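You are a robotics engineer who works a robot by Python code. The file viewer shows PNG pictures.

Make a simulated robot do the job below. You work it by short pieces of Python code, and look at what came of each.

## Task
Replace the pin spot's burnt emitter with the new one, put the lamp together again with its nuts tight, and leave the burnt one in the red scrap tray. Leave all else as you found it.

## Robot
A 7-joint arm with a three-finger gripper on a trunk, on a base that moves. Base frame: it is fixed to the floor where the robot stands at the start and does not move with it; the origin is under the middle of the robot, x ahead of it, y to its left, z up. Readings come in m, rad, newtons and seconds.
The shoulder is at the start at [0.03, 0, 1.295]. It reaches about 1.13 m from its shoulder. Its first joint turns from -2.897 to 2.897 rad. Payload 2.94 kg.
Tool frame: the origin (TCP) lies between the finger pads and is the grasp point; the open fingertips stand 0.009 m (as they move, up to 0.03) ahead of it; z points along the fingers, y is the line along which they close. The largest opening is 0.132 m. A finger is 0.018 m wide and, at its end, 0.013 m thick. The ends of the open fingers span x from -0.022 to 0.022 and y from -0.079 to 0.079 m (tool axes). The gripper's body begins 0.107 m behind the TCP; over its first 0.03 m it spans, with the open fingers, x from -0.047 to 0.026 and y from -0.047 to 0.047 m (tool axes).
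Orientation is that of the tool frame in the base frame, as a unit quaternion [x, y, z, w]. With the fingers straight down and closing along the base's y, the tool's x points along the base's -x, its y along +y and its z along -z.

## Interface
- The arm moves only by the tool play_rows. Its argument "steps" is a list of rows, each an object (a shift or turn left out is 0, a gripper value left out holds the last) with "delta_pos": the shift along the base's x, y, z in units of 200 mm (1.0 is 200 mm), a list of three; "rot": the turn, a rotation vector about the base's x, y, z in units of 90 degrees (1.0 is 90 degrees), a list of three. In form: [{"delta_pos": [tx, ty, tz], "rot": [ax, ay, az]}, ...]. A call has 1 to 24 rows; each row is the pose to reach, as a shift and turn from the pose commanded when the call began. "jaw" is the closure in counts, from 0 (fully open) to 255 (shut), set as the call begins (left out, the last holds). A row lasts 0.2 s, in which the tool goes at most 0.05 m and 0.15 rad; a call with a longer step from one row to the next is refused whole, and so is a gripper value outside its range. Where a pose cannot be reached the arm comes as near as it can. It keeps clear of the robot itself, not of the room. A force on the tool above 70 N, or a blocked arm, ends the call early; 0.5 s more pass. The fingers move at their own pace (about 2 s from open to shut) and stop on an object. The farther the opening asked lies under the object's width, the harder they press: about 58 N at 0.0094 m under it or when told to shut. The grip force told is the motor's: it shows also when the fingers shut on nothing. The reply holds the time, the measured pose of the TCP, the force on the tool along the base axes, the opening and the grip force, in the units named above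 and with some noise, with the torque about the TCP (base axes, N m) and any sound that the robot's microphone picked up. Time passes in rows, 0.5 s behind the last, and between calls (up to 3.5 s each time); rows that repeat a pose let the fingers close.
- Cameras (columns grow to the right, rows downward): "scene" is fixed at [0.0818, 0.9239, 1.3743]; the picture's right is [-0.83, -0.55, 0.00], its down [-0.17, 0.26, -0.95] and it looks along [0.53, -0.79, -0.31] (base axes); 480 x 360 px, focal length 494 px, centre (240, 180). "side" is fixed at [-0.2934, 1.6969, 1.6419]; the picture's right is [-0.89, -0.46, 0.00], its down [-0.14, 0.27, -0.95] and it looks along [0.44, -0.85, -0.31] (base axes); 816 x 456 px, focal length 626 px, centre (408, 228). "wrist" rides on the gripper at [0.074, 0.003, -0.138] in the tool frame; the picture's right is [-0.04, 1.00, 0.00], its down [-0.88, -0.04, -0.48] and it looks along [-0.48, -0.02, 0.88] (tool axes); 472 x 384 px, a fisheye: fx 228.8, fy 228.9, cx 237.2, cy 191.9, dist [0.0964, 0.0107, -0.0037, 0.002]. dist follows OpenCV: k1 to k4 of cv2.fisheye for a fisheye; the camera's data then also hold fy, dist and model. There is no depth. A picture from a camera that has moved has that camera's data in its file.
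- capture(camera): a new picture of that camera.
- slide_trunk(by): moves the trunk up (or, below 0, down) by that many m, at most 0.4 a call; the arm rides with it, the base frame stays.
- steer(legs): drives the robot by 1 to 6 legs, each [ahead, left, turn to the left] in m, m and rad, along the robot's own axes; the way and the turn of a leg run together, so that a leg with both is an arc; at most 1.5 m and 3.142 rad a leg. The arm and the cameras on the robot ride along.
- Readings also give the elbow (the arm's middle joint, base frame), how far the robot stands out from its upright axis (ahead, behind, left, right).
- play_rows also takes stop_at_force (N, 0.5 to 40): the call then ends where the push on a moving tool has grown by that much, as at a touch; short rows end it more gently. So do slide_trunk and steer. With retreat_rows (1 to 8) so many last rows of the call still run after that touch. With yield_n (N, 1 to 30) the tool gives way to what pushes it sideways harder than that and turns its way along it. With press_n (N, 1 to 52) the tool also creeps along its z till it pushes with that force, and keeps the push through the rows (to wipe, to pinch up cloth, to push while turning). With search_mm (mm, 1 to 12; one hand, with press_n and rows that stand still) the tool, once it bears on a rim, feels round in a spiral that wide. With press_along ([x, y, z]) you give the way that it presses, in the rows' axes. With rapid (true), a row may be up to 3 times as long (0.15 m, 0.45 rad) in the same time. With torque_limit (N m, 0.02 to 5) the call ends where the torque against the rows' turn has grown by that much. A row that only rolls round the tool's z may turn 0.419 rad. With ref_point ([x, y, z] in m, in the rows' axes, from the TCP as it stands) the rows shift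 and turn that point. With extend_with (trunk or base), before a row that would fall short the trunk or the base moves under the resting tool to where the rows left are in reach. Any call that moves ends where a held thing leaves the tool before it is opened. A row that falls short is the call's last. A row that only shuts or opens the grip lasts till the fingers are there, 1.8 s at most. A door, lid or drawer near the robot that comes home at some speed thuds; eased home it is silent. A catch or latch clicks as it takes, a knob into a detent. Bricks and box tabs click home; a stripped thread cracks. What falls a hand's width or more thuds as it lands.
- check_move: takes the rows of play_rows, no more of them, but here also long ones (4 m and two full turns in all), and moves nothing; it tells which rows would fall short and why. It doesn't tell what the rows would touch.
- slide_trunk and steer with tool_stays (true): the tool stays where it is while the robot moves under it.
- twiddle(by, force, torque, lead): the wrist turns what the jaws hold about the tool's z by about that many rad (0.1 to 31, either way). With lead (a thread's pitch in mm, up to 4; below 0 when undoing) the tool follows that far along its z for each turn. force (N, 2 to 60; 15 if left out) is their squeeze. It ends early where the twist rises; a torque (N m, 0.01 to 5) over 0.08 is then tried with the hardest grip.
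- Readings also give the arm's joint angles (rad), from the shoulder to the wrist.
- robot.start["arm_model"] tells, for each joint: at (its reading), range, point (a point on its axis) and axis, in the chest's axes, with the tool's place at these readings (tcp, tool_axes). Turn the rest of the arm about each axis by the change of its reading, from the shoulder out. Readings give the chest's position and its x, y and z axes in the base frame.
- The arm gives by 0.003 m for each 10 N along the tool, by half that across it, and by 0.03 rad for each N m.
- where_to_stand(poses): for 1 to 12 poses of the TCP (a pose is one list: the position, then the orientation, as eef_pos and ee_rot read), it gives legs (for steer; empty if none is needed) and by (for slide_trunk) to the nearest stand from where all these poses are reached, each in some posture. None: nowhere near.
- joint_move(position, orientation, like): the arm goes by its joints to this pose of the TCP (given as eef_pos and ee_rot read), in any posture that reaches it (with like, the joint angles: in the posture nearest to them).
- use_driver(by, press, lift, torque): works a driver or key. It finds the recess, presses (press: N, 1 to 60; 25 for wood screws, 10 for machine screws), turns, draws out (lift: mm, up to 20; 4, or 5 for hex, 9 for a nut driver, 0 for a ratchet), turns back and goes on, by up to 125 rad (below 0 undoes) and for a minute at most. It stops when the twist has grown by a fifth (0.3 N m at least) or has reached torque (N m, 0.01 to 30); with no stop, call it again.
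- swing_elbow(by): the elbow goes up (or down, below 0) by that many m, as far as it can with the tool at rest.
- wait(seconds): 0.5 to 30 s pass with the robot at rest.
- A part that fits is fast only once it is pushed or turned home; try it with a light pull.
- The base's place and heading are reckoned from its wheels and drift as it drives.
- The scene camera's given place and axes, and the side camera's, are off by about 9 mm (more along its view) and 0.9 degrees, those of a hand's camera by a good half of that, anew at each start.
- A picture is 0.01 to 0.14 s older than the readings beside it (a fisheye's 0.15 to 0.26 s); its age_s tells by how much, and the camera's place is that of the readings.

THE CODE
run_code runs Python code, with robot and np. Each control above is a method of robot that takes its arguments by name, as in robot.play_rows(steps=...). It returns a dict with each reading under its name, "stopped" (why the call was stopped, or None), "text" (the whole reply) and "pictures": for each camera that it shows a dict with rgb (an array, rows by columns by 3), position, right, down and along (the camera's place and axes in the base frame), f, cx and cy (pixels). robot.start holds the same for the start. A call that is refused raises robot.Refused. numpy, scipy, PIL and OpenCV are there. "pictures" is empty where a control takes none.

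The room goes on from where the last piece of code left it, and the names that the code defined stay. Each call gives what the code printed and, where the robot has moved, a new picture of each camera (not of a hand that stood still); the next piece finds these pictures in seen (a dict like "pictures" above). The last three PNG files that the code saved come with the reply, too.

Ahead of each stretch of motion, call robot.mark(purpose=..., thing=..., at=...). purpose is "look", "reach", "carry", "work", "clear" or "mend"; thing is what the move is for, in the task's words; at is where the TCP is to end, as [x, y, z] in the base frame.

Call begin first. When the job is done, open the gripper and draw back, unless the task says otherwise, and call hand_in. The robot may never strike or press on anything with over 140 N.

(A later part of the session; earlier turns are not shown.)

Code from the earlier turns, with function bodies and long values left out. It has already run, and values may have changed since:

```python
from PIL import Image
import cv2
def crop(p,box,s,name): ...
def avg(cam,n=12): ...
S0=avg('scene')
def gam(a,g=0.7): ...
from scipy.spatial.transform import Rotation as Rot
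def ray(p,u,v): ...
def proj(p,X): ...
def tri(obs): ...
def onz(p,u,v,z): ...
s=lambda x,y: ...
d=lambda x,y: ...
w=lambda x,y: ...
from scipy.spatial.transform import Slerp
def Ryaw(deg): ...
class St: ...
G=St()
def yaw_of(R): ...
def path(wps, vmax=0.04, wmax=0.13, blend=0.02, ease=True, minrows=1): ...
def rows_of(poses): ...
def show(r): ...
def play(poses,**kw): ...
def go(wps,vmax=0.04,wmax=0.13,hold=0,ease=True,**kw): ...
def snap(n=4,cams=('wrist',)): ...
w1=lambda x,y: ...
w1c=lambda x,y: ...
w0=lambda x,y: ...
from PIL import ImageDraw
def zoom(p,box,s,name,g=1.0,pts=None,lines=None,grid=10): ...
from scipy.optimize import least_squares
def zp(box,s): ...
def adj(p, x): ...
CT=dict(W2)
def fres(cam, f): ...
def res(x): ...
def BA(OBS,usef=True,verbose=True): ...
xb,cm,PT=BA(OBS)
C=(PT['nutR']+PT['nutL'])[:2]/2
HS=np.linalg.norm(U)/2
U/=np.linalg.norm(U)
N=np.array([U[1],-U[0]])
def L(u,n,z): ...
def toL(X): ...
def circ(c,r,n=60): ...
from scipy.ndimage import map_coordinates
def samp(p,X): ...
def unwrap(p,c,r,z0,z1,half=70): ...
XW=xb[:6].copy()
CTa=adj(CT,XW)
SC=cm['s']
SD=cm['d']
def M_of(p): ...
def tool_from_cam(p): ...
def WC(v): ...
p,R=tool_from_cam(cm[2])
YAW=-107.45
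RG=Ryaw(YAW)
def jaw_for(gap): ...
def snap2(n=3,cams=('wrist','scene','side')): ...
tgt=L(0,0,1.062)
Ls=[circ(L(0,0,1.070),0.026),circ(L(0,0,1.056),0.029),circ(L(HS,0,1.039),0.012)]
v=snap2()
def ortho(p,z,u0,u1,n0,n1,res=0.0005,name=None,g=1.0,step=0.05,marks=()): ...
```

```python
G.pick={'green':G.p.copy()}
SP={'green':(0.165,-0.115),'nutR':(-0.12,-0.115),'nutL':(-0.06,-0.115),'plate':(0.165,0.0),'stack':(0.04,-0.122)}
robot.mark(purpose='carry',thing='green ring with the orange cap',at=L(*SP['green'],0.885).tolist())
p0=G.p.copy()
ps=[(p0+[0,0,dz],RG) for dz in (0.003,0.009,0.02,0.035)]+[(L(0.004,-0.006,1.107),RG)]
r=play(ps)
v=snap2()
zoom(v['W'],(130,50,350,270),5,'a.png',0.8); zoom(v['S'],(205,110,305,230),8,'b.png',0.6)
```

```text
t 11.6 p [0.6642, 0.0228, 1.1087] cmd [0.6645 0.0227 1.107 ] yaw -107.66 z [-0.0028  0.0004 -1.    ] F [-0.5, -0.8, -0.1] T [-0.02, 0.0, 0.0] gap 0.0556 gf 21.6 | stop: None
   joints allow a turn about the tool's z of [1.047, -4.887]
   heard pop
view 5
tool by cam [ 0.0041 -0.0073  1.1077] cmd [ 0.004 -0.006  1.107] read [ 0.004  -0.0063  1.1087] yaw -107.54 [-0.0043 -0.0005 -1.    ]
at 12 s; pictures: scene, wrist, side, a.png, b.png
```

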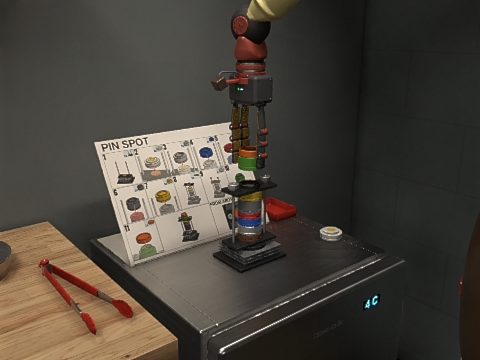

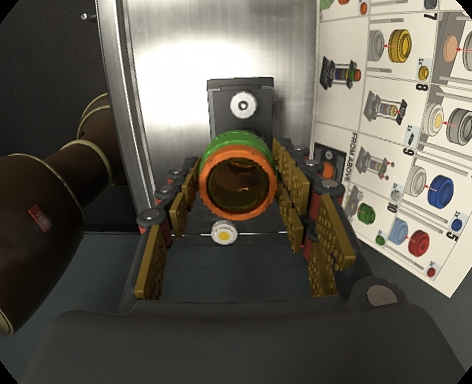

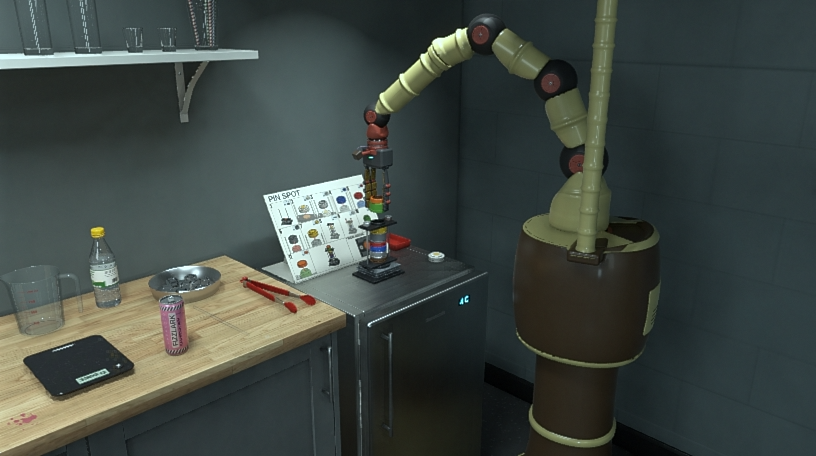

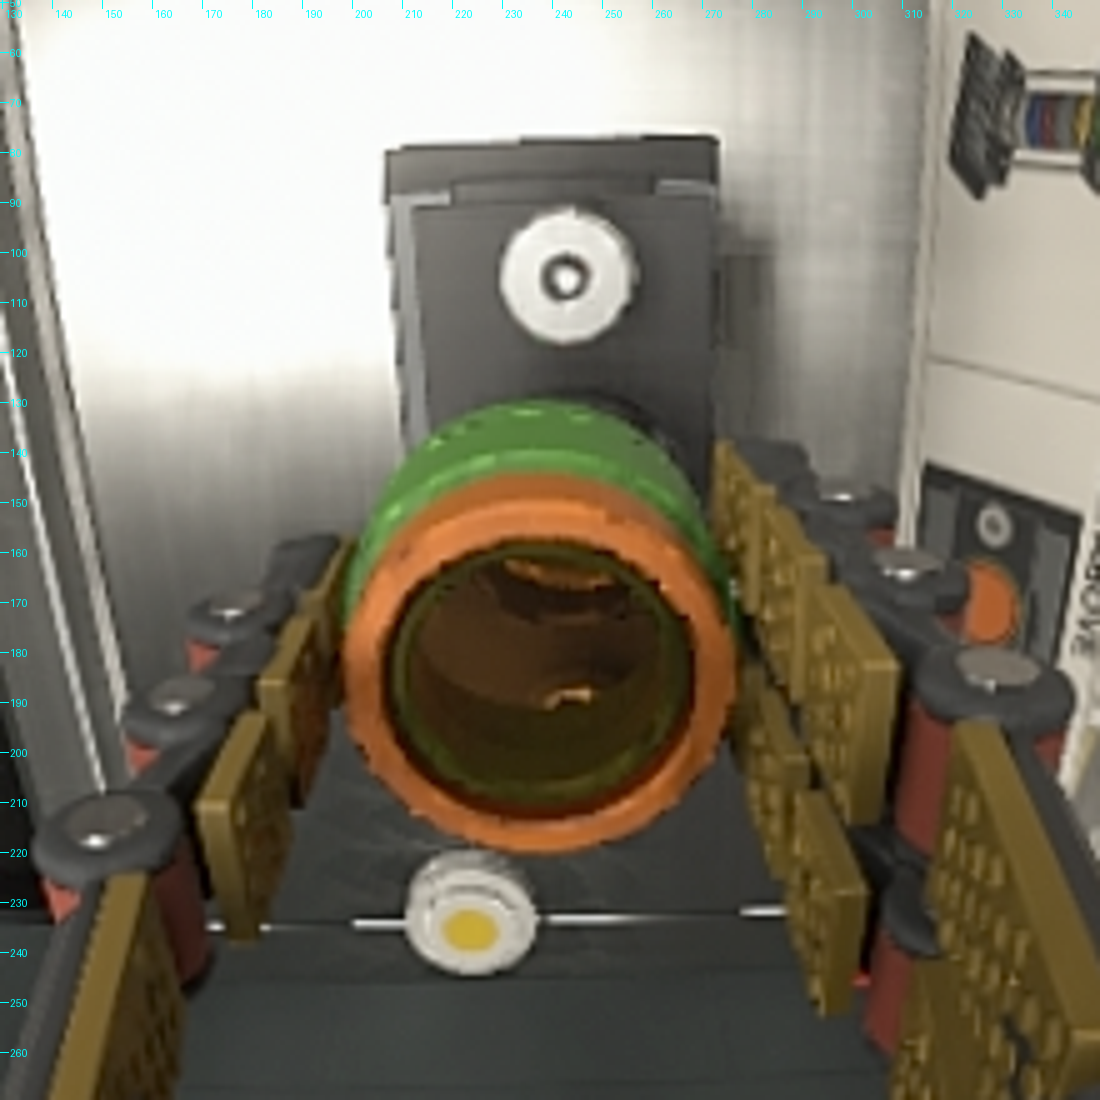

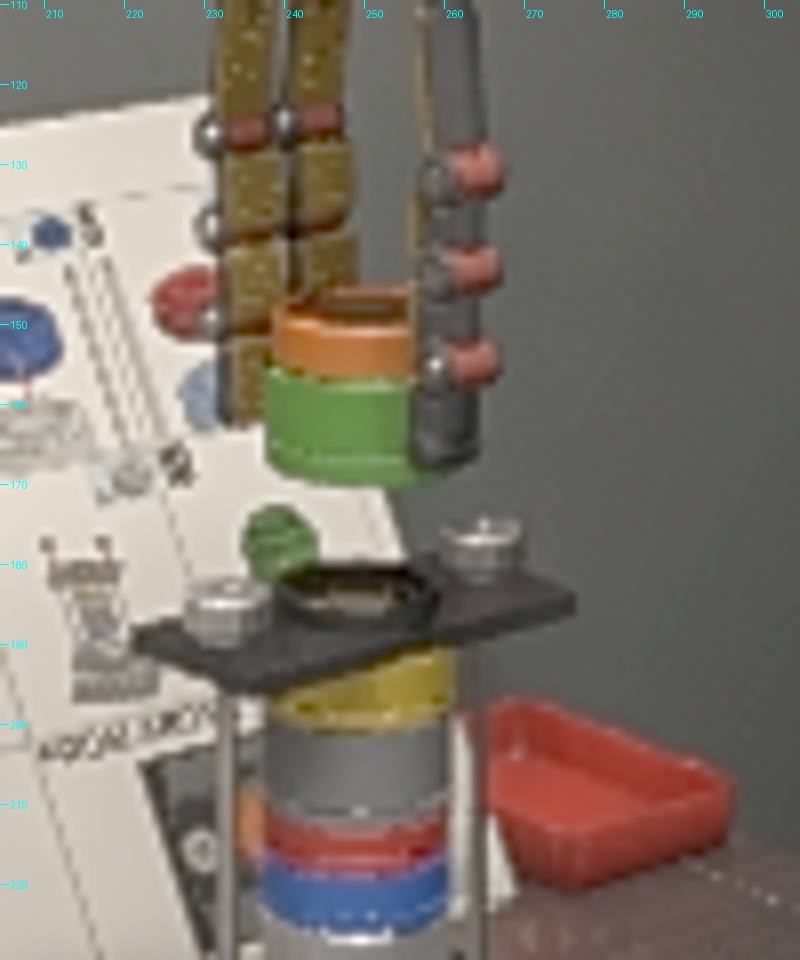

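```python
def spline(wps,n=None,vmax=0.045,wmax=0.14,rad=0.04,v0=0.5,v1=0.3):
    """rounded polyline through wps [(p,R)], returns poses with eased steps"""
    P=[G.p]+[np.array(w[0],float) for w in wps]; Rs=[G.R]+[w[1] for w in wps]
    pts=[P[0]];par=[0.0]
    for i in range(1,len(P)-1):
        a,b,c=P[i-1],P[i],P[i+1]; la,lc=np.linalg.norm(b-a),np.linalg.norm(c-b)
        ra=min(rad,la*(0.5 if i>1 else 0.7)); rc=min(rad,lc*(0.5 if i<len(P)-2 else 0.7))
        A=b+(a-b)/la*ra; B=b+(c-b)/lc*rc
        for t in np.linspace(0,1,12):
            pts.append((1-t)**2*A+2*t*(1-t)*b+t*t*B); par.append(i-ra/la*(1-t)**2+rc/lc*t*t)
    pts.append(P[-1]);par.append(len(P)-1.0); pts=np.array(pts); par=np.maximum.accumulate(par)
    sl=Slerp(np.arange(len(P)),Rot.concatenate(Rs)); RR=sl(par)
    dl=np.maximum(np.linalg.norm(np.diff(pts,axis=0),axis=1)/vmax,(RR[1:]*RR[:-1].inv()).magnitude()/wmax)+1e-9
    T=np.r_[0,np.cumsum(dl)]; Lh=T[-1]
    w=[v0,min(1,v1*2.3),v1] if Lh>1.2 else [1.0]*int(np.ceil(Lh))
    if Lh>1.2 and v0<0.4: w.insert(1,v0*2.2)
    k=len(w)-2
    while sum(w)<Lh: w.insert(max(k,0),1.0)
    ts=np.minimum(np.cumsum(w)/sum(w)*Lh,Lh)
    return [(np.array([np.interp(t,T,pts[:,j]) for j in range(3)]),sl(np.interp(t,T,par))) for t in ts]
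def down(dz,step=0.004,force=3,**kw):
    n=int(np.ceil(abs(dz)/step)); p0=G.p.copy(); R0=G.R
    r=play([(p0+[0,0,-dz*(i+1)/n],R0) for i in range(n)],stop_at_force=force,**kw)
    if r['stopped']: G.p[:2]=p0[:2]; G.R=R0
    return r
u,n=SP['green']
r=play(spline([(L(0.13,-0.105,1.10),RG),(L(u,n,0.99),RG),(L(u,n,0.894),RG)]))
r=down(0.014,force=3)
print(r['text'])
v=snap2()
zoom(v['W'],(130,50,350,270),4,'a.png',0.8); zoom(v['S'],(190,170,340,320),6,'b.png',0.6)
```

```text
t 14.8 p [0.6084, 0.2068, 0.8933] cmd [0.6088 0.209  0.894 ] yaw -107.66 z [-0.0028  0.0004 -1.    ] F [-0.8, -0.4, -0.5] T [0.04, 0.01, -0.02] gap 0.0556 gf 22.3 | stop: None
   joints allow a turn about the tool's z of [0.698, -5.236]
t 16.1 p [0.606, 0.2095, 0.8858] cmd [0.606  0.2095 0.8858] yaw -107.66 z [-0.0016 -0.0012 -1.    ] F [0.6, -0.7, -0.4] T [0.0, -0.04, 0.0] gap 0.0556 gf 21.7 | stop: stopped in row 4: the force on the tool changed by as much as was asked; the commanded pose now lies on the row's line, as far along as the tool got
   joints allow a turn about the tool's z of [0.698, -5.236]
   stopped in row 4 the force on the tool changed by as much as was asked; the commanded pose now lies on the row's line, as far along as the tool got
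time: 16.1
eef_pos: [0.606, 0.2095, 0.8858]
ee_rot: [0.807, 0.59, -0.001, 0.0]
ft_force: [0.6, -0.7, -0.4]
wrist_torque: [0.0, -0.04, 0.0]
finger_gap: 0.0556
gripper_force: 21.7
joint angles: [-0.346, 0.682, 0.579, 1.36, 0.003, 0.515, 2.222]
elbow: [0.3736, 0.1274, 1.4977]
joints allow a turn about the tool's z of: [0.698, -5.236]
trunk travel left (down, up): [-0.358, 0.182]
robot x, y, heading: [0.0002, 0.0017, 0.001]
stands out: [0.671, 0.27, 0.302, 0.27]
chest position: [0.007, 0.0034, 1.2941]
chest axes: [[1.0, 0.0, -0.0056], [0.0, 1.0, -0.0027], [0.0056, 0.0027, 1.0]]
stopped in row 4: the force on the tool changed by as much as was asked; the commanded pose now lies on the row's line, as far along as the tool got
view 6
tool by cam [ 0.1667 -0.1154  0.886 ] cmd [ 0.165  -0.115   0.8858] read [ 0.1646 -0.1179  0.8858] yaw -107.58 [-0.0029 -0.0009 -1.    ]
at 16 s; pictures: scene, wrist, side, a.png, b.png
```

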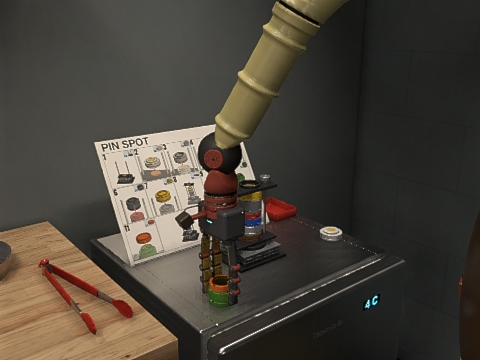

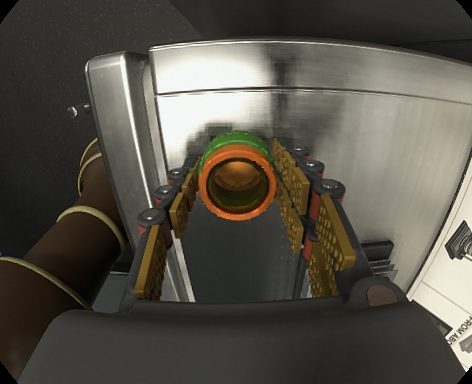

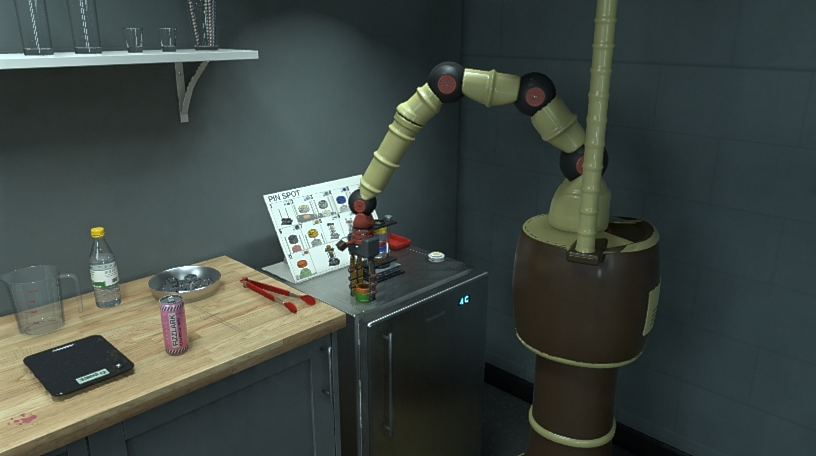

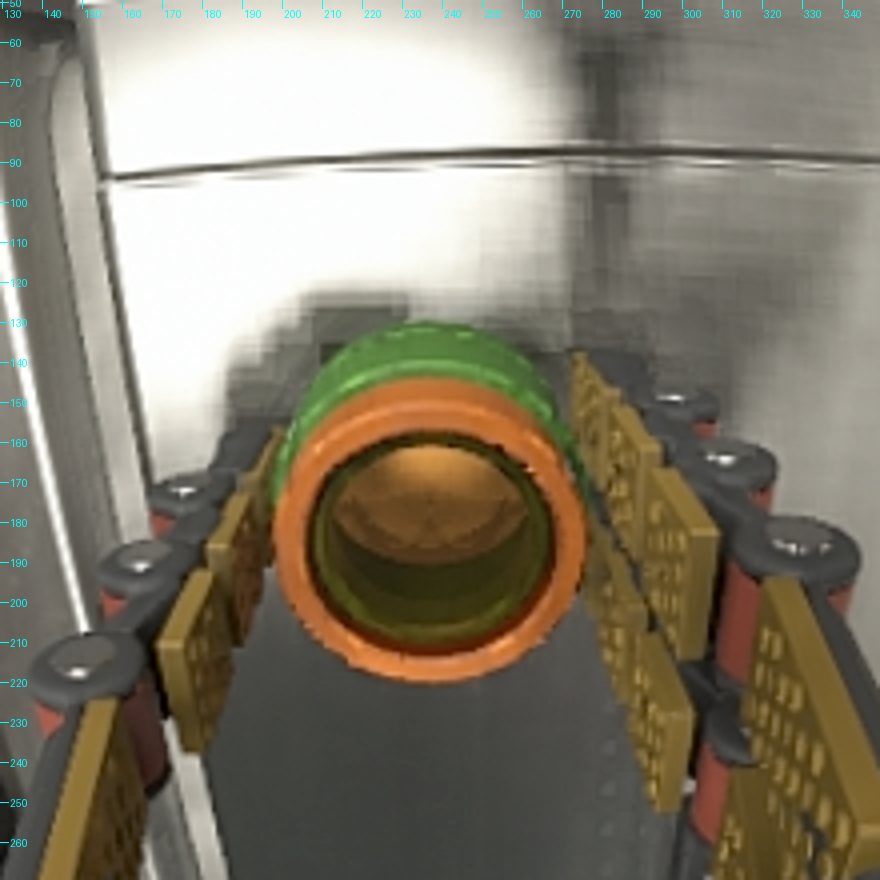

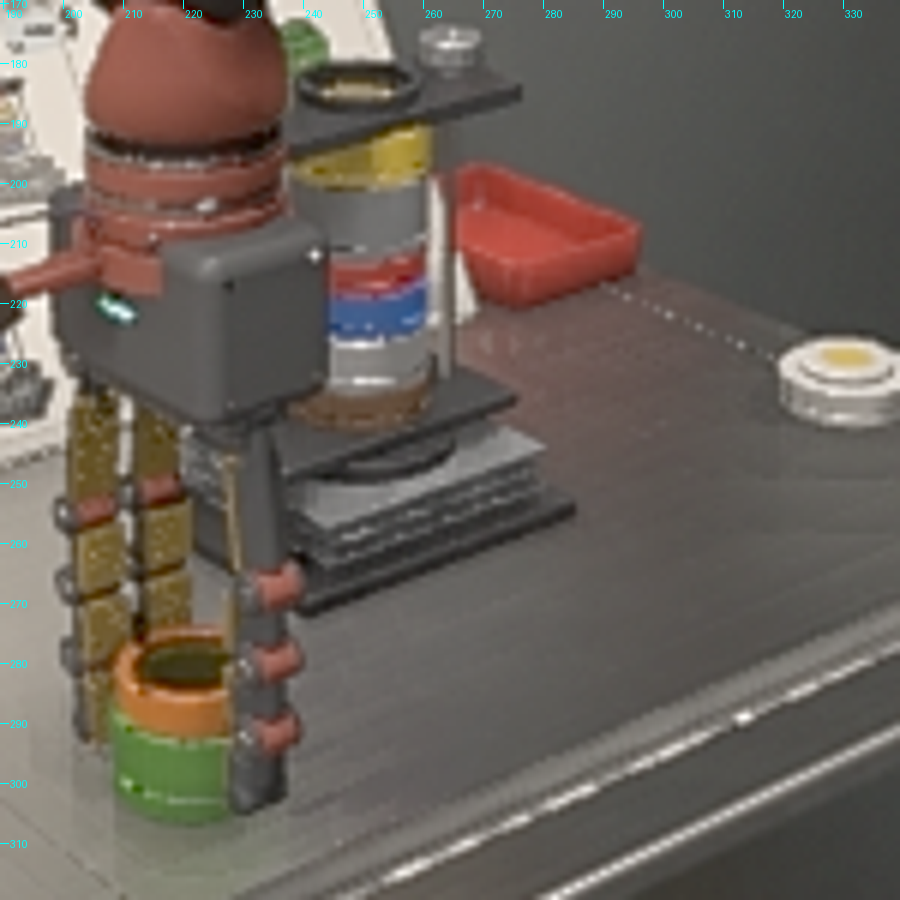

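```python
G.put={'green':G.p.copy()}
# fingertip reach at the gap of view 4
def tool_ray_y(uv,y):
    o,d=ray(CTa,*uv); return o+d*(y-o[1])/d[1]
zz=zp((130,70),5)
o,d=ray(CTa,*zz(717,343)); print('tip near',o+d*(0.0215-o[0])/d[0])
o,d=ray(CTa,*zz(866,565)); print('pad3 base near',o+d*(0.0215-o[0])/d[0])
o,d=ray(CTa,*zz(222,708)); print('pad3 base L',o+d*(0.0087-o[0])/d[0])
robot.mark(purpose='clear',thing='green ring with the orange cap',at=(G.p+[0,0,0.06]).tolist())
r=play([(G.p,G.R)],jaw=jaw_for(0.072))
u,n=SP['green']
r=play(spline([(L(u,n,0.955),RG)],v0=0.4,v1=0.9))
tgt=L(HS,0,1.085)
robot.mark(purpose='reach',thing='left nut',at=tgt.tolist())
r=play(spline([(L(u-0.02,n+0.015,1.10),RG),(L(HS+0.01,-0.01,1.105),RG),(tgt,RG)],v0=0.8),jaw=jaw_for(0.040))
v=snap2()
Ls=[circ(L(HS,0,1.039),0.012),circ(L(-HS,0,1.039),0.012),circ(L(0,0,1.0295),0.023)]
zoom(v['W'],(170,110,310,270),7,'a.png',0.8,lines=[proj(v['W'],l) for l in Ls]); zoom(v['S'],(205,130,305,230),9,'b.png',0.6,lines=[proj(v['S'],l) for l in Ls])
```

```text
tip near [0.0215 0.0278 0.0281]
pad3 base near [ 0.0215  0.03   -0.0484]
pad3 base L [ 0.0087 -0.0307 -0.0485]
t 17.2 p [0.6077, 0.2095, 0.8857] cmd [0.6088 0.209  0.8858] yaw -107.66 z [-0.0032 -0.0024 -1.    ] F [-0.1, -0.2, 0.1] T [0.02, -0.02, 0.01] gap 0.0713 gf 0.1 | stop: None
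   mean force [0.14, 0.0, -0.06]
   joints allow a turn about the tool's z of [0.698, -5.236]
t 18.2 p [0.6036, 0.2087, 0.9529] cmd [0.6088 0.209  0.955 ] yaw -107.66 z [ 0.0012 -0.0016 -1.    ] F [-0.3, 0.3, -0.1] T [-0.01, -0.02, 0.01] gap 0.0713 gf 0.0 | stop: None
   joints allow a turn about the tool's z of [0.698, -5.236]
t 20.3 p [0.6816, 0.0613, 1.0846] cmd [0.6832 0.0622 1.085 ] yaw -107.57 z [-0.0044 -0.0007 -1.    ] F [-0.9, 0.6, -1.1] T [-0.02, 0.04, -0.01] gap 0.0393 gf 0.1 | stop: None
   joints allow a turn about the tool's z of [1.047, -4.887]
view 7
tool by cam [ 0.0472 -0.0012  1.0825] cmd [0.0473 0.     1.085 ] read [ 0.046  -0.0013  1.0846] yaw -107.56 [-0.0054 -0.0004 -1.    ]
at 20 s; pictures: scene, wrist, side, a.png, b.png
```

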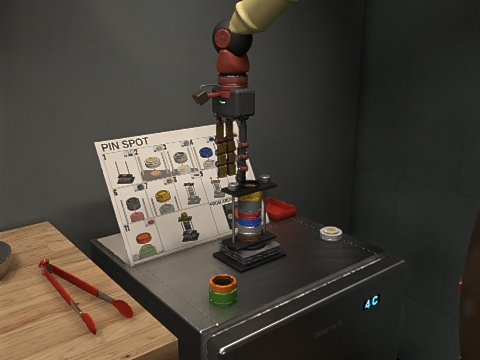

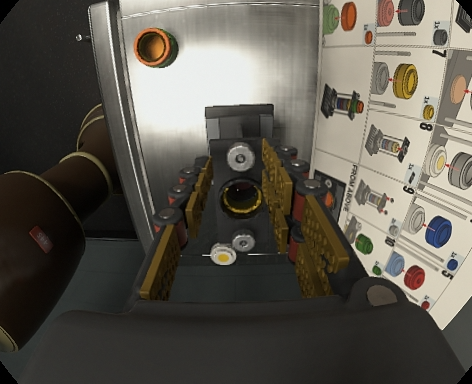

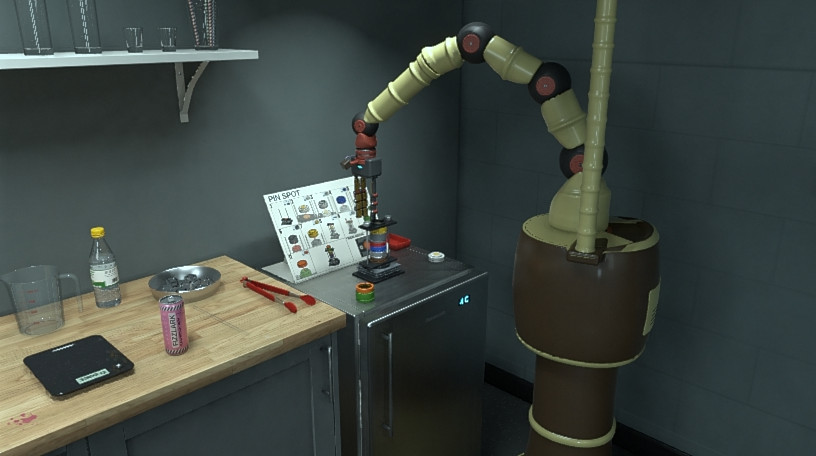

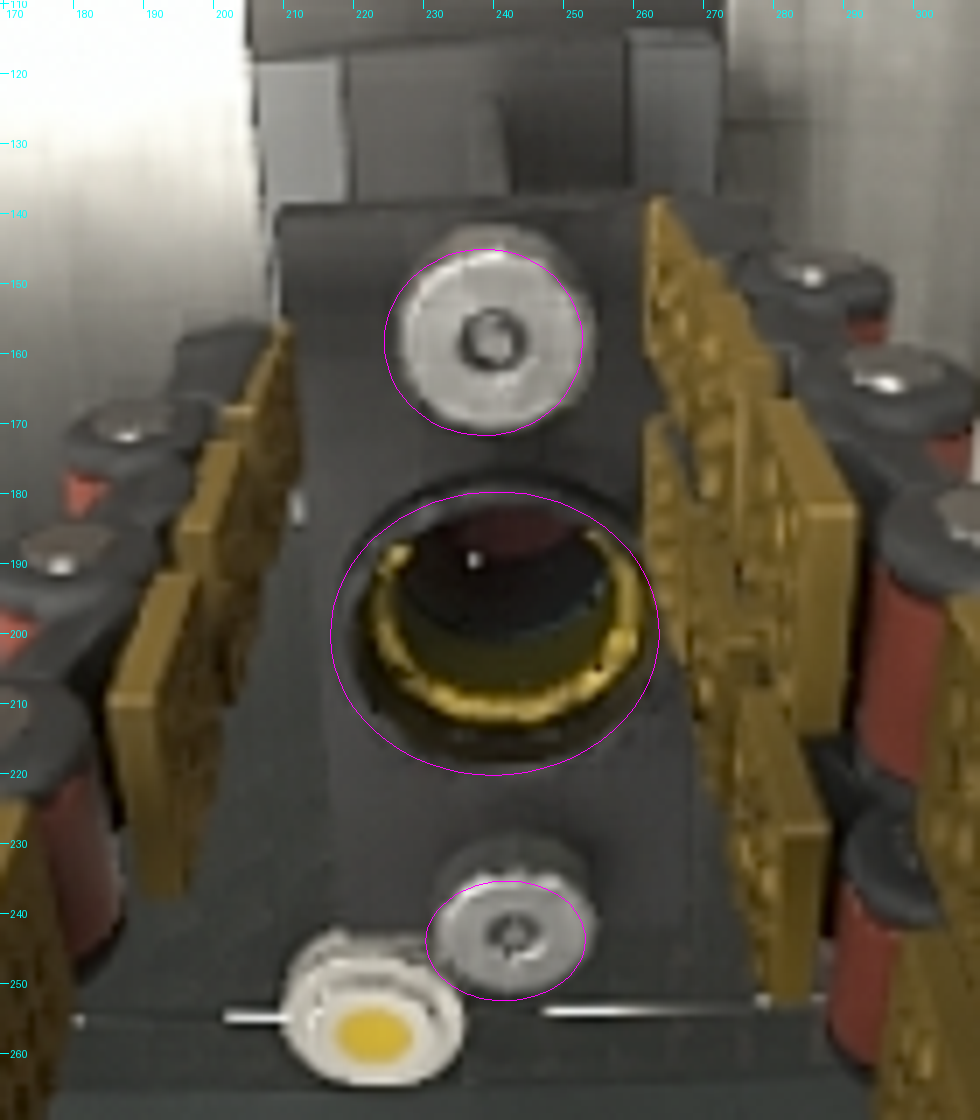

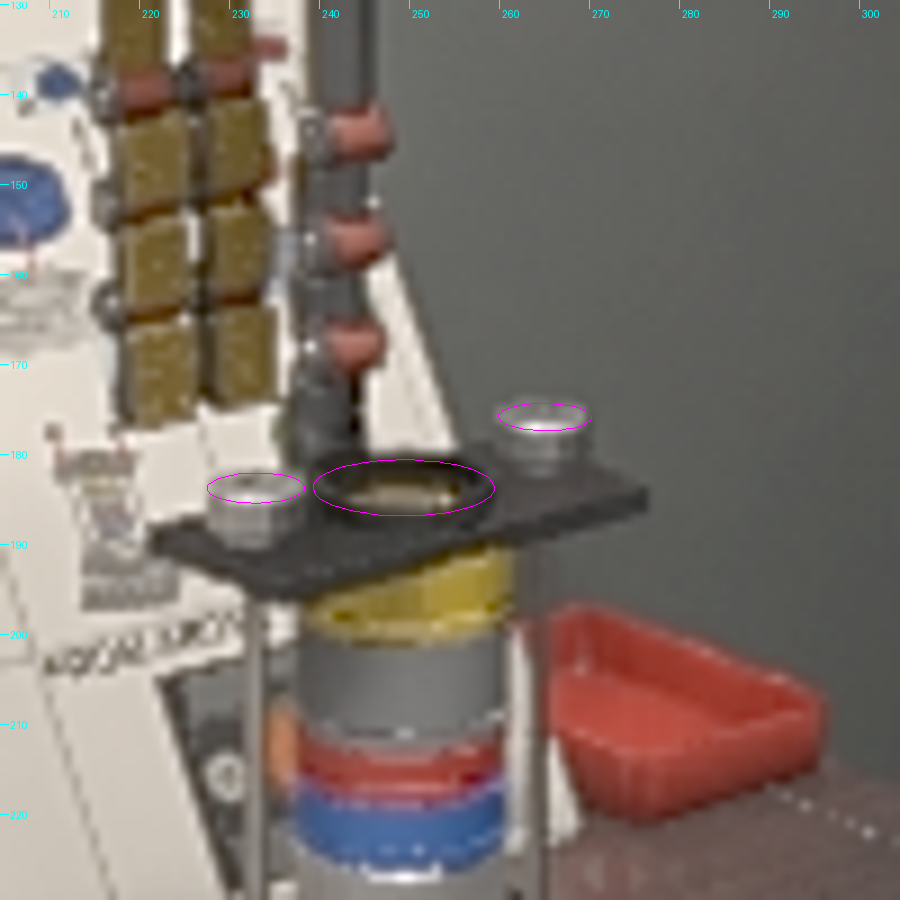

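```python
print(seen['wrist']['position'],v['wrist']['position'],seen['wrist']['age_s'])
def edge_circle(rgb,cam,c0,r0,sign=None,ang=(0,360),span=0.002,n=48,chan=None,fitz=False,iters=3):
    """fit a horizontal circle (in cam's frame coordinates) to the strongest radial edges"""
    g=rgb.astype(float).mean(2) if chan is None else chan(rgb.astype(float))
    c=np.array(c0,float); r=r0; th=np.radians(np.linspace(*ang,n,endpoint=False))
    for it in range(iters):
        ds=np.linspace(-span,span,41); P=[]
        for t in th:
            e=np.array([np.cos(t),np.sin(t),0]); uv=proj(cam,c+(r+ds)[:,None]*e)
            pr=map_coordinates(g,[uv[:,1],uv[:,0]],order=3,mode='nearest',prefilter=False); gr=np.gradient(pr)
            gr=np.abs(gr) if sign is None else gr*sign
            k=np.argmax(gr[2:-2])+2; w=np.maximum(gr-0.6*gr[k],0)*(np.abs(np.arange(41)-k)<8)
            if gr[k]>0.2: P.append((c+(r+(w@ds)/w.sum())*e)[:2])
        P=np.array(P)
        o=least_squares(lambda x:(np.linalg.norm(P-x[:2],axis=1)-x[2])/0.0002,[c[0],c[1],r],loss='cauchy',x_scale=0.001)
        c[:2]=o.x[:2]; r=o.x[2]
    return c,r,np.median(np.abs(o.fun))*0.0002,len(P)
def tool_at(uv,z):
    o,d=ray(CTa,*uv); return o+d*(z-o[2])/d[2]
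zz=zp((170,110),7)
for img in (v['wrist']['rgb'],seen['wrist']['rgb']):
  for z in (0.043,0.045,0.047):
    a_=edge_circle(img,CTa,tool_at(zz(494,340),z),0.0036,sign=1,span=0.0012); b_=edge_circle(img,CTa,tool_at(zz(514,934),z),0.0036,sign=1,span=0.0012)
    print(z,a_,b_,np.linalg.norm(a_[0]-b_[0]),edge_circle(img,CTa,a_[0],0.0115,sign=-1,ang=(70,290),span=0.0015))
# the green ring as held, for the camera's offset from the grip's middle
for i in (4,5,6):
    print(edge_circle(G.views[i]['wrist']['rgb'],CTa,[0,0,-0.007],0.026,sign=-1,ang=(60,300),chan=lambda a:a[...,0]-a[...,1]),edge_circle(G.views[i]['wrist']['rgb'],CTa,[0,0,-0.007],0.0205,sign=1,chan=lambda a:a[...,0]))
```

```text
[0.7083 0.1315 1.22  ] [0.7083 0.1315 1.22  ] 0.233
0.043 (array([0.0008, 0.0026, 0.043 ]), np.float64(0.004248935788380375), np.float64(8.525564893594297e-05), 48) (array([-0.0919,  0.0027,  0.043 ]), np.float64(0.004002042984221879), np.float64(7.240292427797192e-05), 48) 0.09269077850400047 (array([0.0008, 0.003 , 0.043 ]), np.float64(0.011383036587602757), np.float64(0.00013665495884697745), 48)
0.045 (array([0.0001, 0.0026, 0.045 ]), np.float64(0.004293999141028024), np.float64(8.628462023859123e-05), 48) (array([-0.0936,  0.0027,  0.045 ]), np.float64(0.004046290164682108), np.float64(7.688355240979568e-05), 48) 0.09370729787485119 (array([0.0001, 0.003 , 0.045 ]), np.float64(0.011528033019002076), np.float64(0.00014298898879560717), 48)
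0.047 (array([-0.0007,  0.0026,  0.047 ]), np.float64(0.00434134026432839), np.float64(9.847747962959648e-05), 48) (array([-0.0954,  0.0028,  0.047 ]), np.float64(0.004089723500464319), np.float64(0.00010209407788565328), 48) 0.09473267299883807 (array([-0.0006,  0.003 ,  0.047 ]), np.float64(0.011648221484887783), np.float64(0.0001435106669666177), 48)
0.043 (array([0.0008, 0.0026, 0.043 ]), np.float64(0.004248203819863238), np.float64(0.00010884600687238124), 48) (array([-0.0919,  0.0028,  0.043 ]), np.float64(0.003989400703422453), np.float64(0.00010962364939609644), 48) 0.0926893571479339 (array([0.0008, 0.003 , 0.043 ]), np.float64(0.0113770873131959), np.float64(0.00012084824059698135), 48)
0.045 (array([0.0001, 0.0026, 0.045 ]), np.float64(0.004293372682974494), np.float64(0.00010873929156583966), 48) (array([-0.0936,  0.0028,  0.045 ]), np.float64(0.004033265490322561), np.float64(0.00011212586999137995), 48) 0.09369929243613434 (array([-0.0004,  0.0027,  0.045 ]), np.float64(0.011051453859832559), np.float64(0.00011095532179396934), 48)
0.047 (array([-0.0007,  0.0026,  0.047 ]), np.float64(0.004341755729598588), np.float64(0.0001104951047772346), 48) (array([-0.0954,  0.0028,  0.047 ]), np.float64(0.004076953098923581), np.float64(0.00011021051920573735), 48) 0.0947181460991944 (array([-0.0012,  0.0027,  0.047 ]), np.float64(0.01116576111339623), np.float64(0.00012278022914931613), 48)
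(array([-0.0012, -0.0001, -0.007 ]), np.float64(0.02567198672488818), np.float64(9.566302013314446e-05), 48) (array([-0.0009, -0.0003, -0.007 ]), np.float64(0.020889014678274604), np.float64(0.00012480935360690247), 48)
(array([-0.0012, -0.0001, -0.007 ]), np.float64(0.02565969306935422), np.float64(0.00010903257816976578), 48) (array([-0.0009, -0.0002, -0.007 ]), np.float64(0.020912145401400125), np.float64(0.00010367228821751145), 48)
(array([-0.0013, -0.0003, -0.007 ]), np.float64(0.02562736219771927), np.float64(9.4833897684974e-05), 48) (array([-0.001 , -0.0002, -0.007 ]), np.float64(0.02083332324533769), np.float64(7.56053207256642e-05), 48)
at 20 s; pictures: none, as the robot has not moved
```

```python
def nutfit(img,guess,z,r=0.0042):
    a_=edge_circle(img,CTa,[guess[0],guess[1],z],r,sign=1,span=0.0015); return a_
q=robot.capture(camera='wrist'); print(q['text']); w_=q['pictures']['wrist']; print(w_['position'],w_['age_s'])
print(nutfit(w_['rgb'],(0,0.002),0.046))
print(np.abs(w_['rgb'].astype(float)-v['wrist']['rgb']).mean())
for l in G.log: print(l['time'],l['chest position'],l['chest axes'][2],l['robot x, y, heading'])
```

```text
taken
[0.7083 0.1315 1.22  ] 0.233
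(array([-0.0003,  0.0026,  0.046 ]), np.float64(0.004322959905055266), np.float64(9.086669796969787e-05), 48)
2.7460569679849343
3.5 [0.0068, 0.0006, 1.2942] [0.004, 0.0005, 1.0] [0.0002, 0.0017, 0.001]
6.7 [0.007, 0.0015, 1.2929] [0.0054, 0.001, 1.0] [0.0002, 0.0017, 0.001]
8.1 [0.007, 0.0015, 1.2929] [0.0054, 0.001, 1.0] [0.0002, 0.0017, 0.001]
9.4 [0.0071, 0.0007, 1.2935] [0.006, 0.001, 1.0] [0.0002, 0.0017, 0.001]
11.6 [0.0072, 0.0007, 1.2936] [0.0054, 0.001, 1.0] [0.0002, 0.0017, 0.001]
14.8 [0.007, 0.0034, 1.2942] [0.0056, 0.0027, 1.0] [0.0002, 0.0017, 0.001]
16.1 [0.007, 0.0034, 1.2941] [0.0056, 0.0027, 1.0] [0.0002, 0.0017, 0.001]
17.2 [0.0069, 0.0034, 1.2942] [0.0056, 0.0027, 1.0] [0.0002, 0.0017, 0.001]
18.2 [0.0063, 0.0029, 1.2936] [0.0046, 0.0024, 1.0] [0.0002, 0.0017, 0.001]
20.3 [0.0076, 0.0025, 1.2919] [0.0059, 0.0015, 1.0] [0.0002, 0.0017, 0.001]
at 20 s; pictures: none, as the robot has not moved
```

```python
tgt=L(HS-0.0003,0.002,1.0605)
robot.mark(purpose='reach',thing='left nut',at=tgt.tolist())
r=go([(tgt,RG)],vmax=0.01,jaw=jaw_for(0.034))
v=snap2()
img=v['wrist']['rgb']
for z in (0.020,0.022,0.024):
    a_=nutfit(img,(0.0003-(z-0.022)*0.45,0.0),z); b_=nutfit(img,(-0.0946-(z-0.022),0.0),z); print(a_,b_,np.linalg.norm(a_[0]-b_[0]))
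zoom(v['W'],(170,120,310,280),7,'a.png',0.8,lines=[proj(CTa,circ([0,0,0.022],0.0115)),proj(CTa,circ([-0.0946,0,0.022],0.0115))]); zoom(v['S'],(205,150,285,210),12,'b.png',0.6)
```

```text
t 21.5 p [0.6838, 0.0606, 1.0609] cmd [0.685  0.0613 1.0605] yaw -107.57 z [ 0.0016  0.0012 -1.    ] F [0.9, 0.2, -0.1] T [0.0, 0.01, 0.01] gap 0.0343 gf 0.2 | stop: None
   joints allow a turn about the tool's z of [1.047, -4.887]
view 8
tool by cam [0.0481 0.0024 1.0609] cmd [0.047  0.002  1.0605] read [0.0459 0.001  1.0609] yaw -107.68 [-0.0007  0.0011 -1.    ]
(array([ 0.0004, -0.0018,  0.02  ]), np.float64(0.004087745995806539), np.float64(0.0001365888250174246), 48) (array([-0.0923, -0.0016,  0.02  ]), np.float64(0.0038382116355128878), np.float64(0.000173347302243733), 46) 0.09274193309717066
(array([-0.0004, -0.0018,  0.022 ]), np.float64(0.004137927759636521), np.float64(0.0001393286303186252), 48) (array([-0.0943, -0.0017,  0.022 ]), np.float64(0.003881414747903684), np.float64(0.00017874181804897367), 46) 0.09390137739147085
(array([-0.0013, -0.0019,  0.024 ]), np.float64(0.004188521127746955), np.float64(0.00014403412919527332), 48) (array([-0.0963, -0.0017,  0.024 ]), np.float64(0.003920915972456765), np.float64(0.00018441049146408306), 46) 0.09505167043092484
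at 22 s; pictures: scene, wrist, side, a.png, b.png
```

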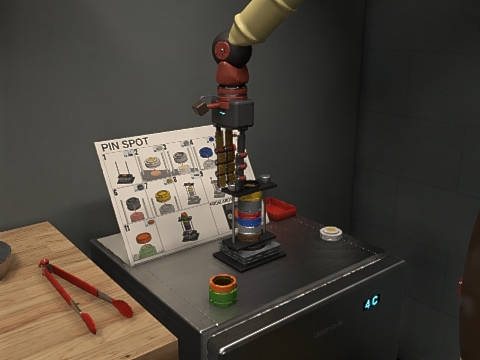

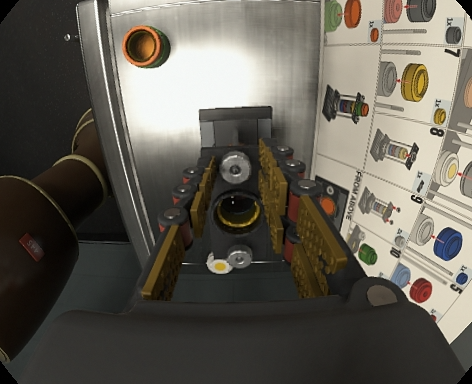

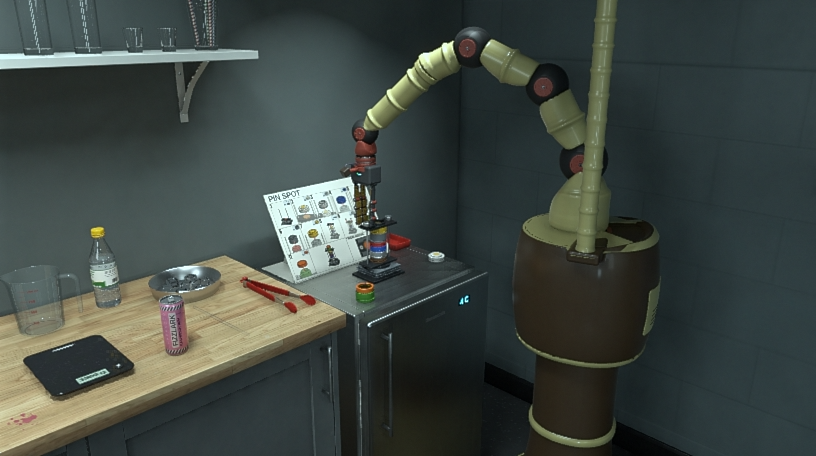

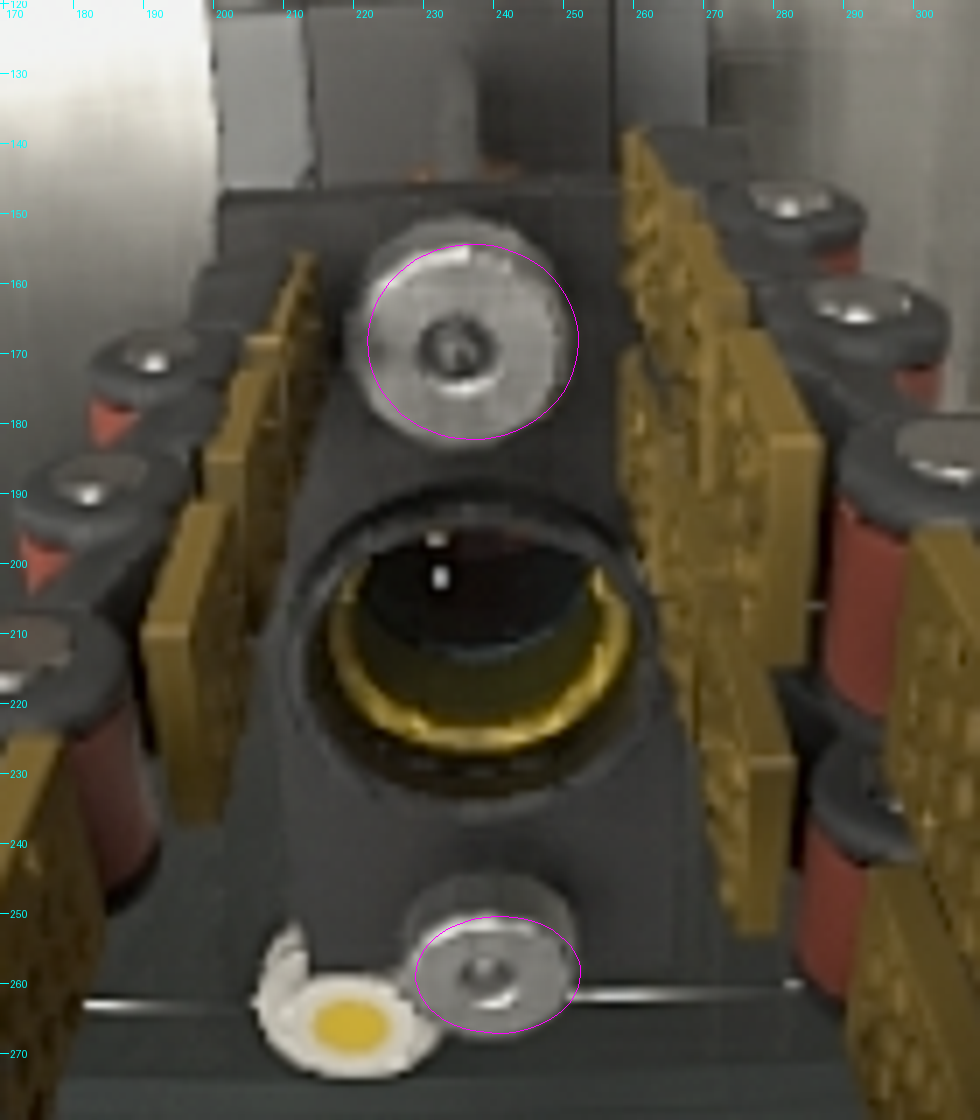

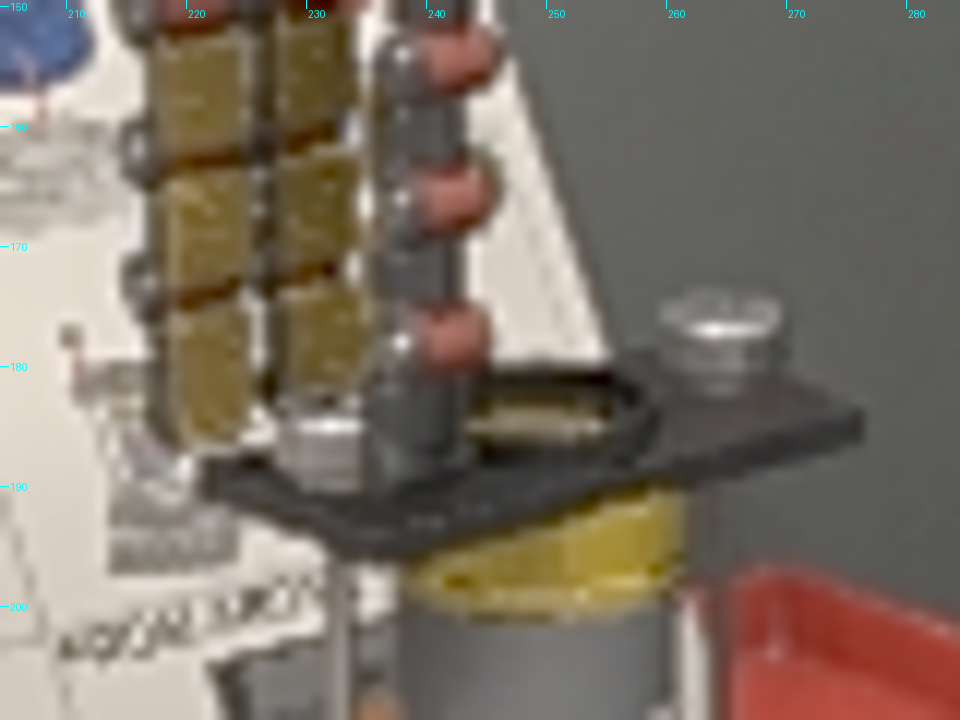

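```python
tgt=L(HS-0.0009,0.0002,1.0603)
robot.mark(purpose='reach',thing='left nut',at=tgt.tolist())
r=play([(tgt,RG)]*4,jaw=jaw_for(0.016))
v=snap2()
img=v['wrist']['rgb']
for z in (0.020,0.022,0.024):
    a_=nutfit(img,(0.0003-(z-0.022)*0.45,0.0),z); b_=nutfit(img,(-0.0946-(z-0.022),0.0),z); print(a_,b_,np.linalg.norm(a_[0]-b_[0]))
zoom(v['W'],(170,120,310,280),7,'a.png',0.8,lines=[proj(CTa,circ([0,0,0.022],0.0115)),proj(CTa,circ([-0.0946,0,0.022],0.0115))]); zoom(v['S'],(205,150,285,210),12,'b.png',0.6)
```

```text
t 22.6 p [0.6818, 0.0617, 1.0605] cmd [0.6831 0.0613 1.0603] yaw -107.82 z [ 0.0016  0.0012 -1.    ] F [0.5, 0.9, -0.1] T [0.03, 0.02, -0.05] gap 0.0233 gf 29.6 | stop: None
   mean force [0.11, -0.38, -0.08]
   joints allow a turn about the tool's z of [1.047, -4.887]
view 9
tool by cam [0.0465 0.0007 1.0602] cmd [0.0464 0.0002 1.0603] read [ 0.0464 -0.0012  1.0605] yaw -107.71 [ 0.0017 -0.     -1.    ]
(array([-0.  ,  0.  ,  0.02]), np.float64(0.004275591786947422), np.float64(0.00010660453653932268), 48) (array([-0.0941,  0.0001,  0.02  ]), np.float64(0.004243125822088892), np.float64(0.00014320852242301558), 42) 0.09407373646263445
(array([-0.0009,  0.    ,  0.022 ]), np.float64(0.004330300665181556), np.float64(0.00010829635487635131), 48) (array([-0.0961,  0.0001,  0.022 ]), np.float64(0.004290331343135923), np.float64(0.0001491603846942701), 41) 0.09526627033563882
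(array([-0.0017, -0.    ,  0.024 ]), np.float64(0.004384437867905835), np.float64(0.0001102248460984191), 48) (array([-0.0981,  0.0001,  0.024 ]), np.float64(0.004345005638875308), np.float64(0.0001503798266060995), 41) 0.09644019949112122
at 23 s; pictures: scene, wrist, side, a.png, b.png
```

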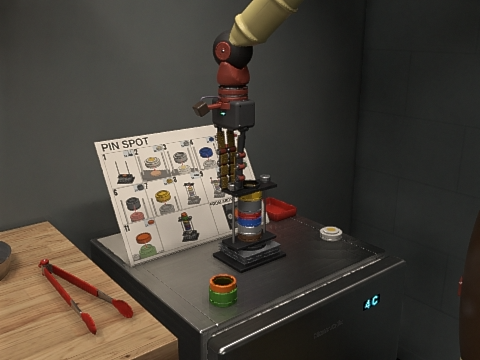

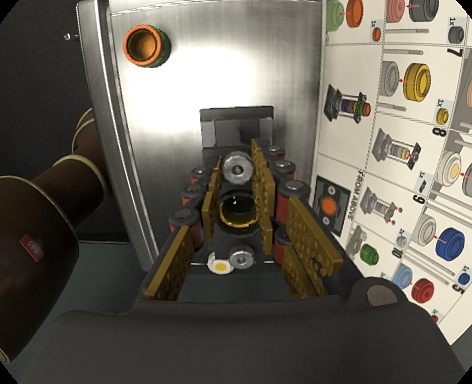

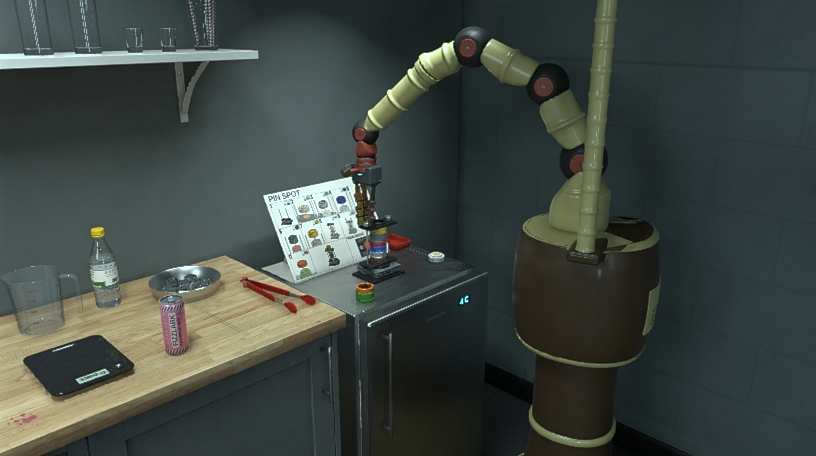

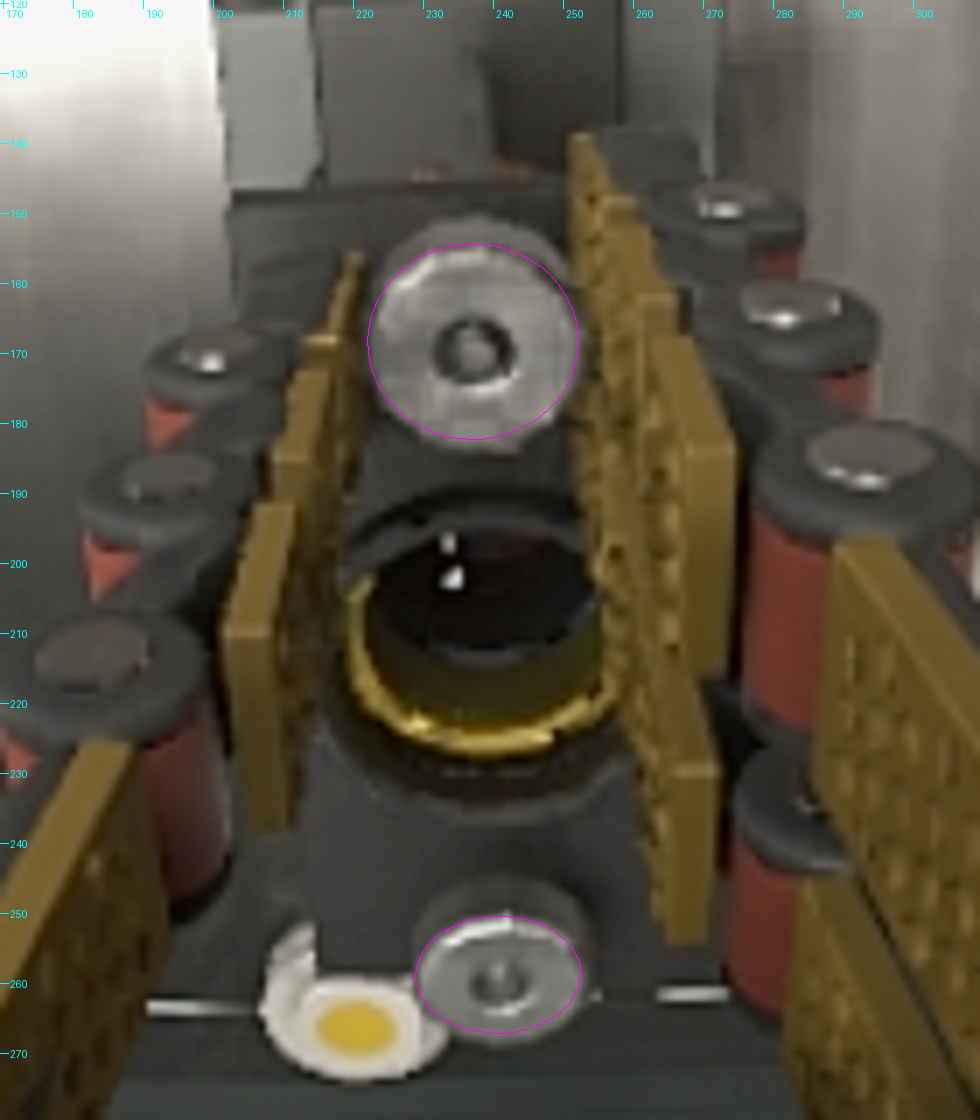

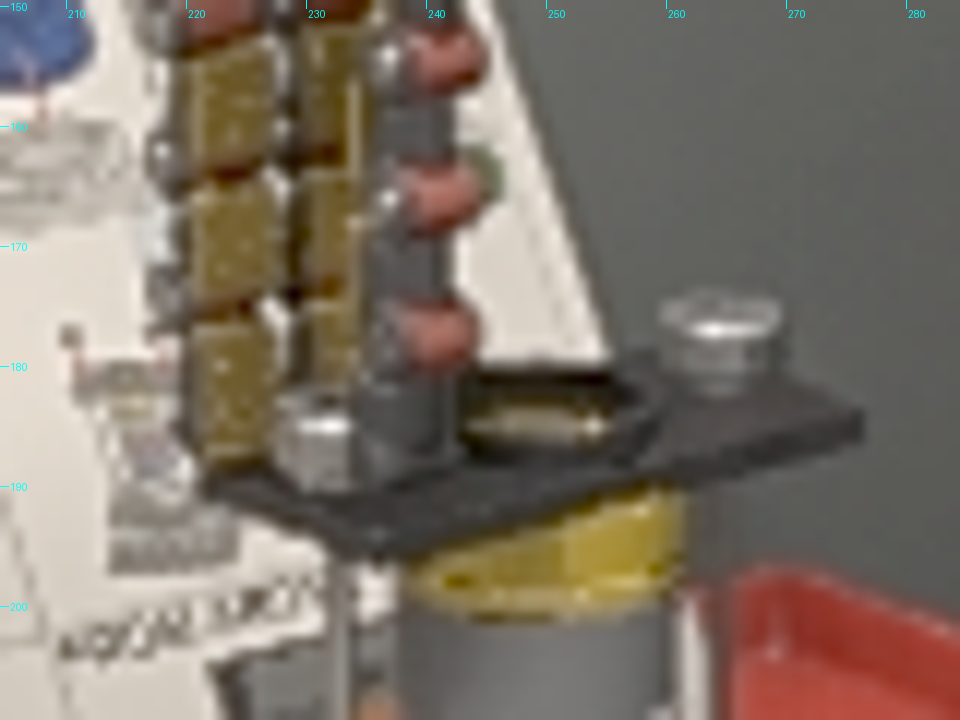

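```python
G.pick['nutL']=G.p.copy()
robot.mark(purpose='work',thing='left nut',at=G.p.tolist())
p0=G.p.copy()
r=play([(p0,Ryaw(YAW+a)) for a in (1.5,3,5)],torque_limit=0.6)
print(r['text'])
v=snap2()
zoom(v['W'],(170,120,310,280),7,'a.png',0.8)
print(np.abs(v['S']['rgb'][225:275,210:290].astype(float)-S0['rgb'][225:275,210:290]).mean())
```

```text
t 23.5 p [0.6817, 0.0606, 1.0599] cmd [0.6831 0.0613 1.0603] yaw -103.07 z [ 0.0028 -0.0003 -1.    ] F [1.4, -0.8, 0.5] T [-0.01, 0.0, -0.28] gap 0.0233 gf 33.2 | stop: None
   joints allow a turn about the tool's z of [1.047, -4.887]
time: 23.5
eef_pos: [0.6817, 0.0606, 1.0599]
ee_rot: [0.783, 0.622, 0.001, 0.001]
ft_force: [1.4, -0.8, 0.5]
wrist_torque: [-0.01, 0.0, -0.28]
finger_gap: 0.0233
gripper_force: 33.2
joint angles: [-0.091, 0.508, 0.45, 1.361, -0.002, 0.813, 1.892]
elbow: [0.3456, 0.0273, 1.5855]
joints allow a turn about the tool's z of: [1.047, -4.887]
trunk travel left (down, up): [-0.358, 0.182]
robot x, y, heading: [0.0002, 0.0017, 0.001]
stands out: [0.737, 0.27, 0.273, 0.27]
chest position: [0.008, 0.0021, 1.2919]
chest axes: [[1.0, -0.0001, -0.0062], [0.0001, 1.0, -0.0012], [0.0062, 0.0012, 1.0]]
view 10
tool by cam [ 0.046  -0.      1.0602] cmd [0.0464 0.0002 1.0603] read [ 0.0453 -0.001   1.0599] yaw -103.08 [ 0.0011 -0.003  -1.    ]
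7.258583333333333
at 23 s; pictures: scene, wrist, side, a.png
```

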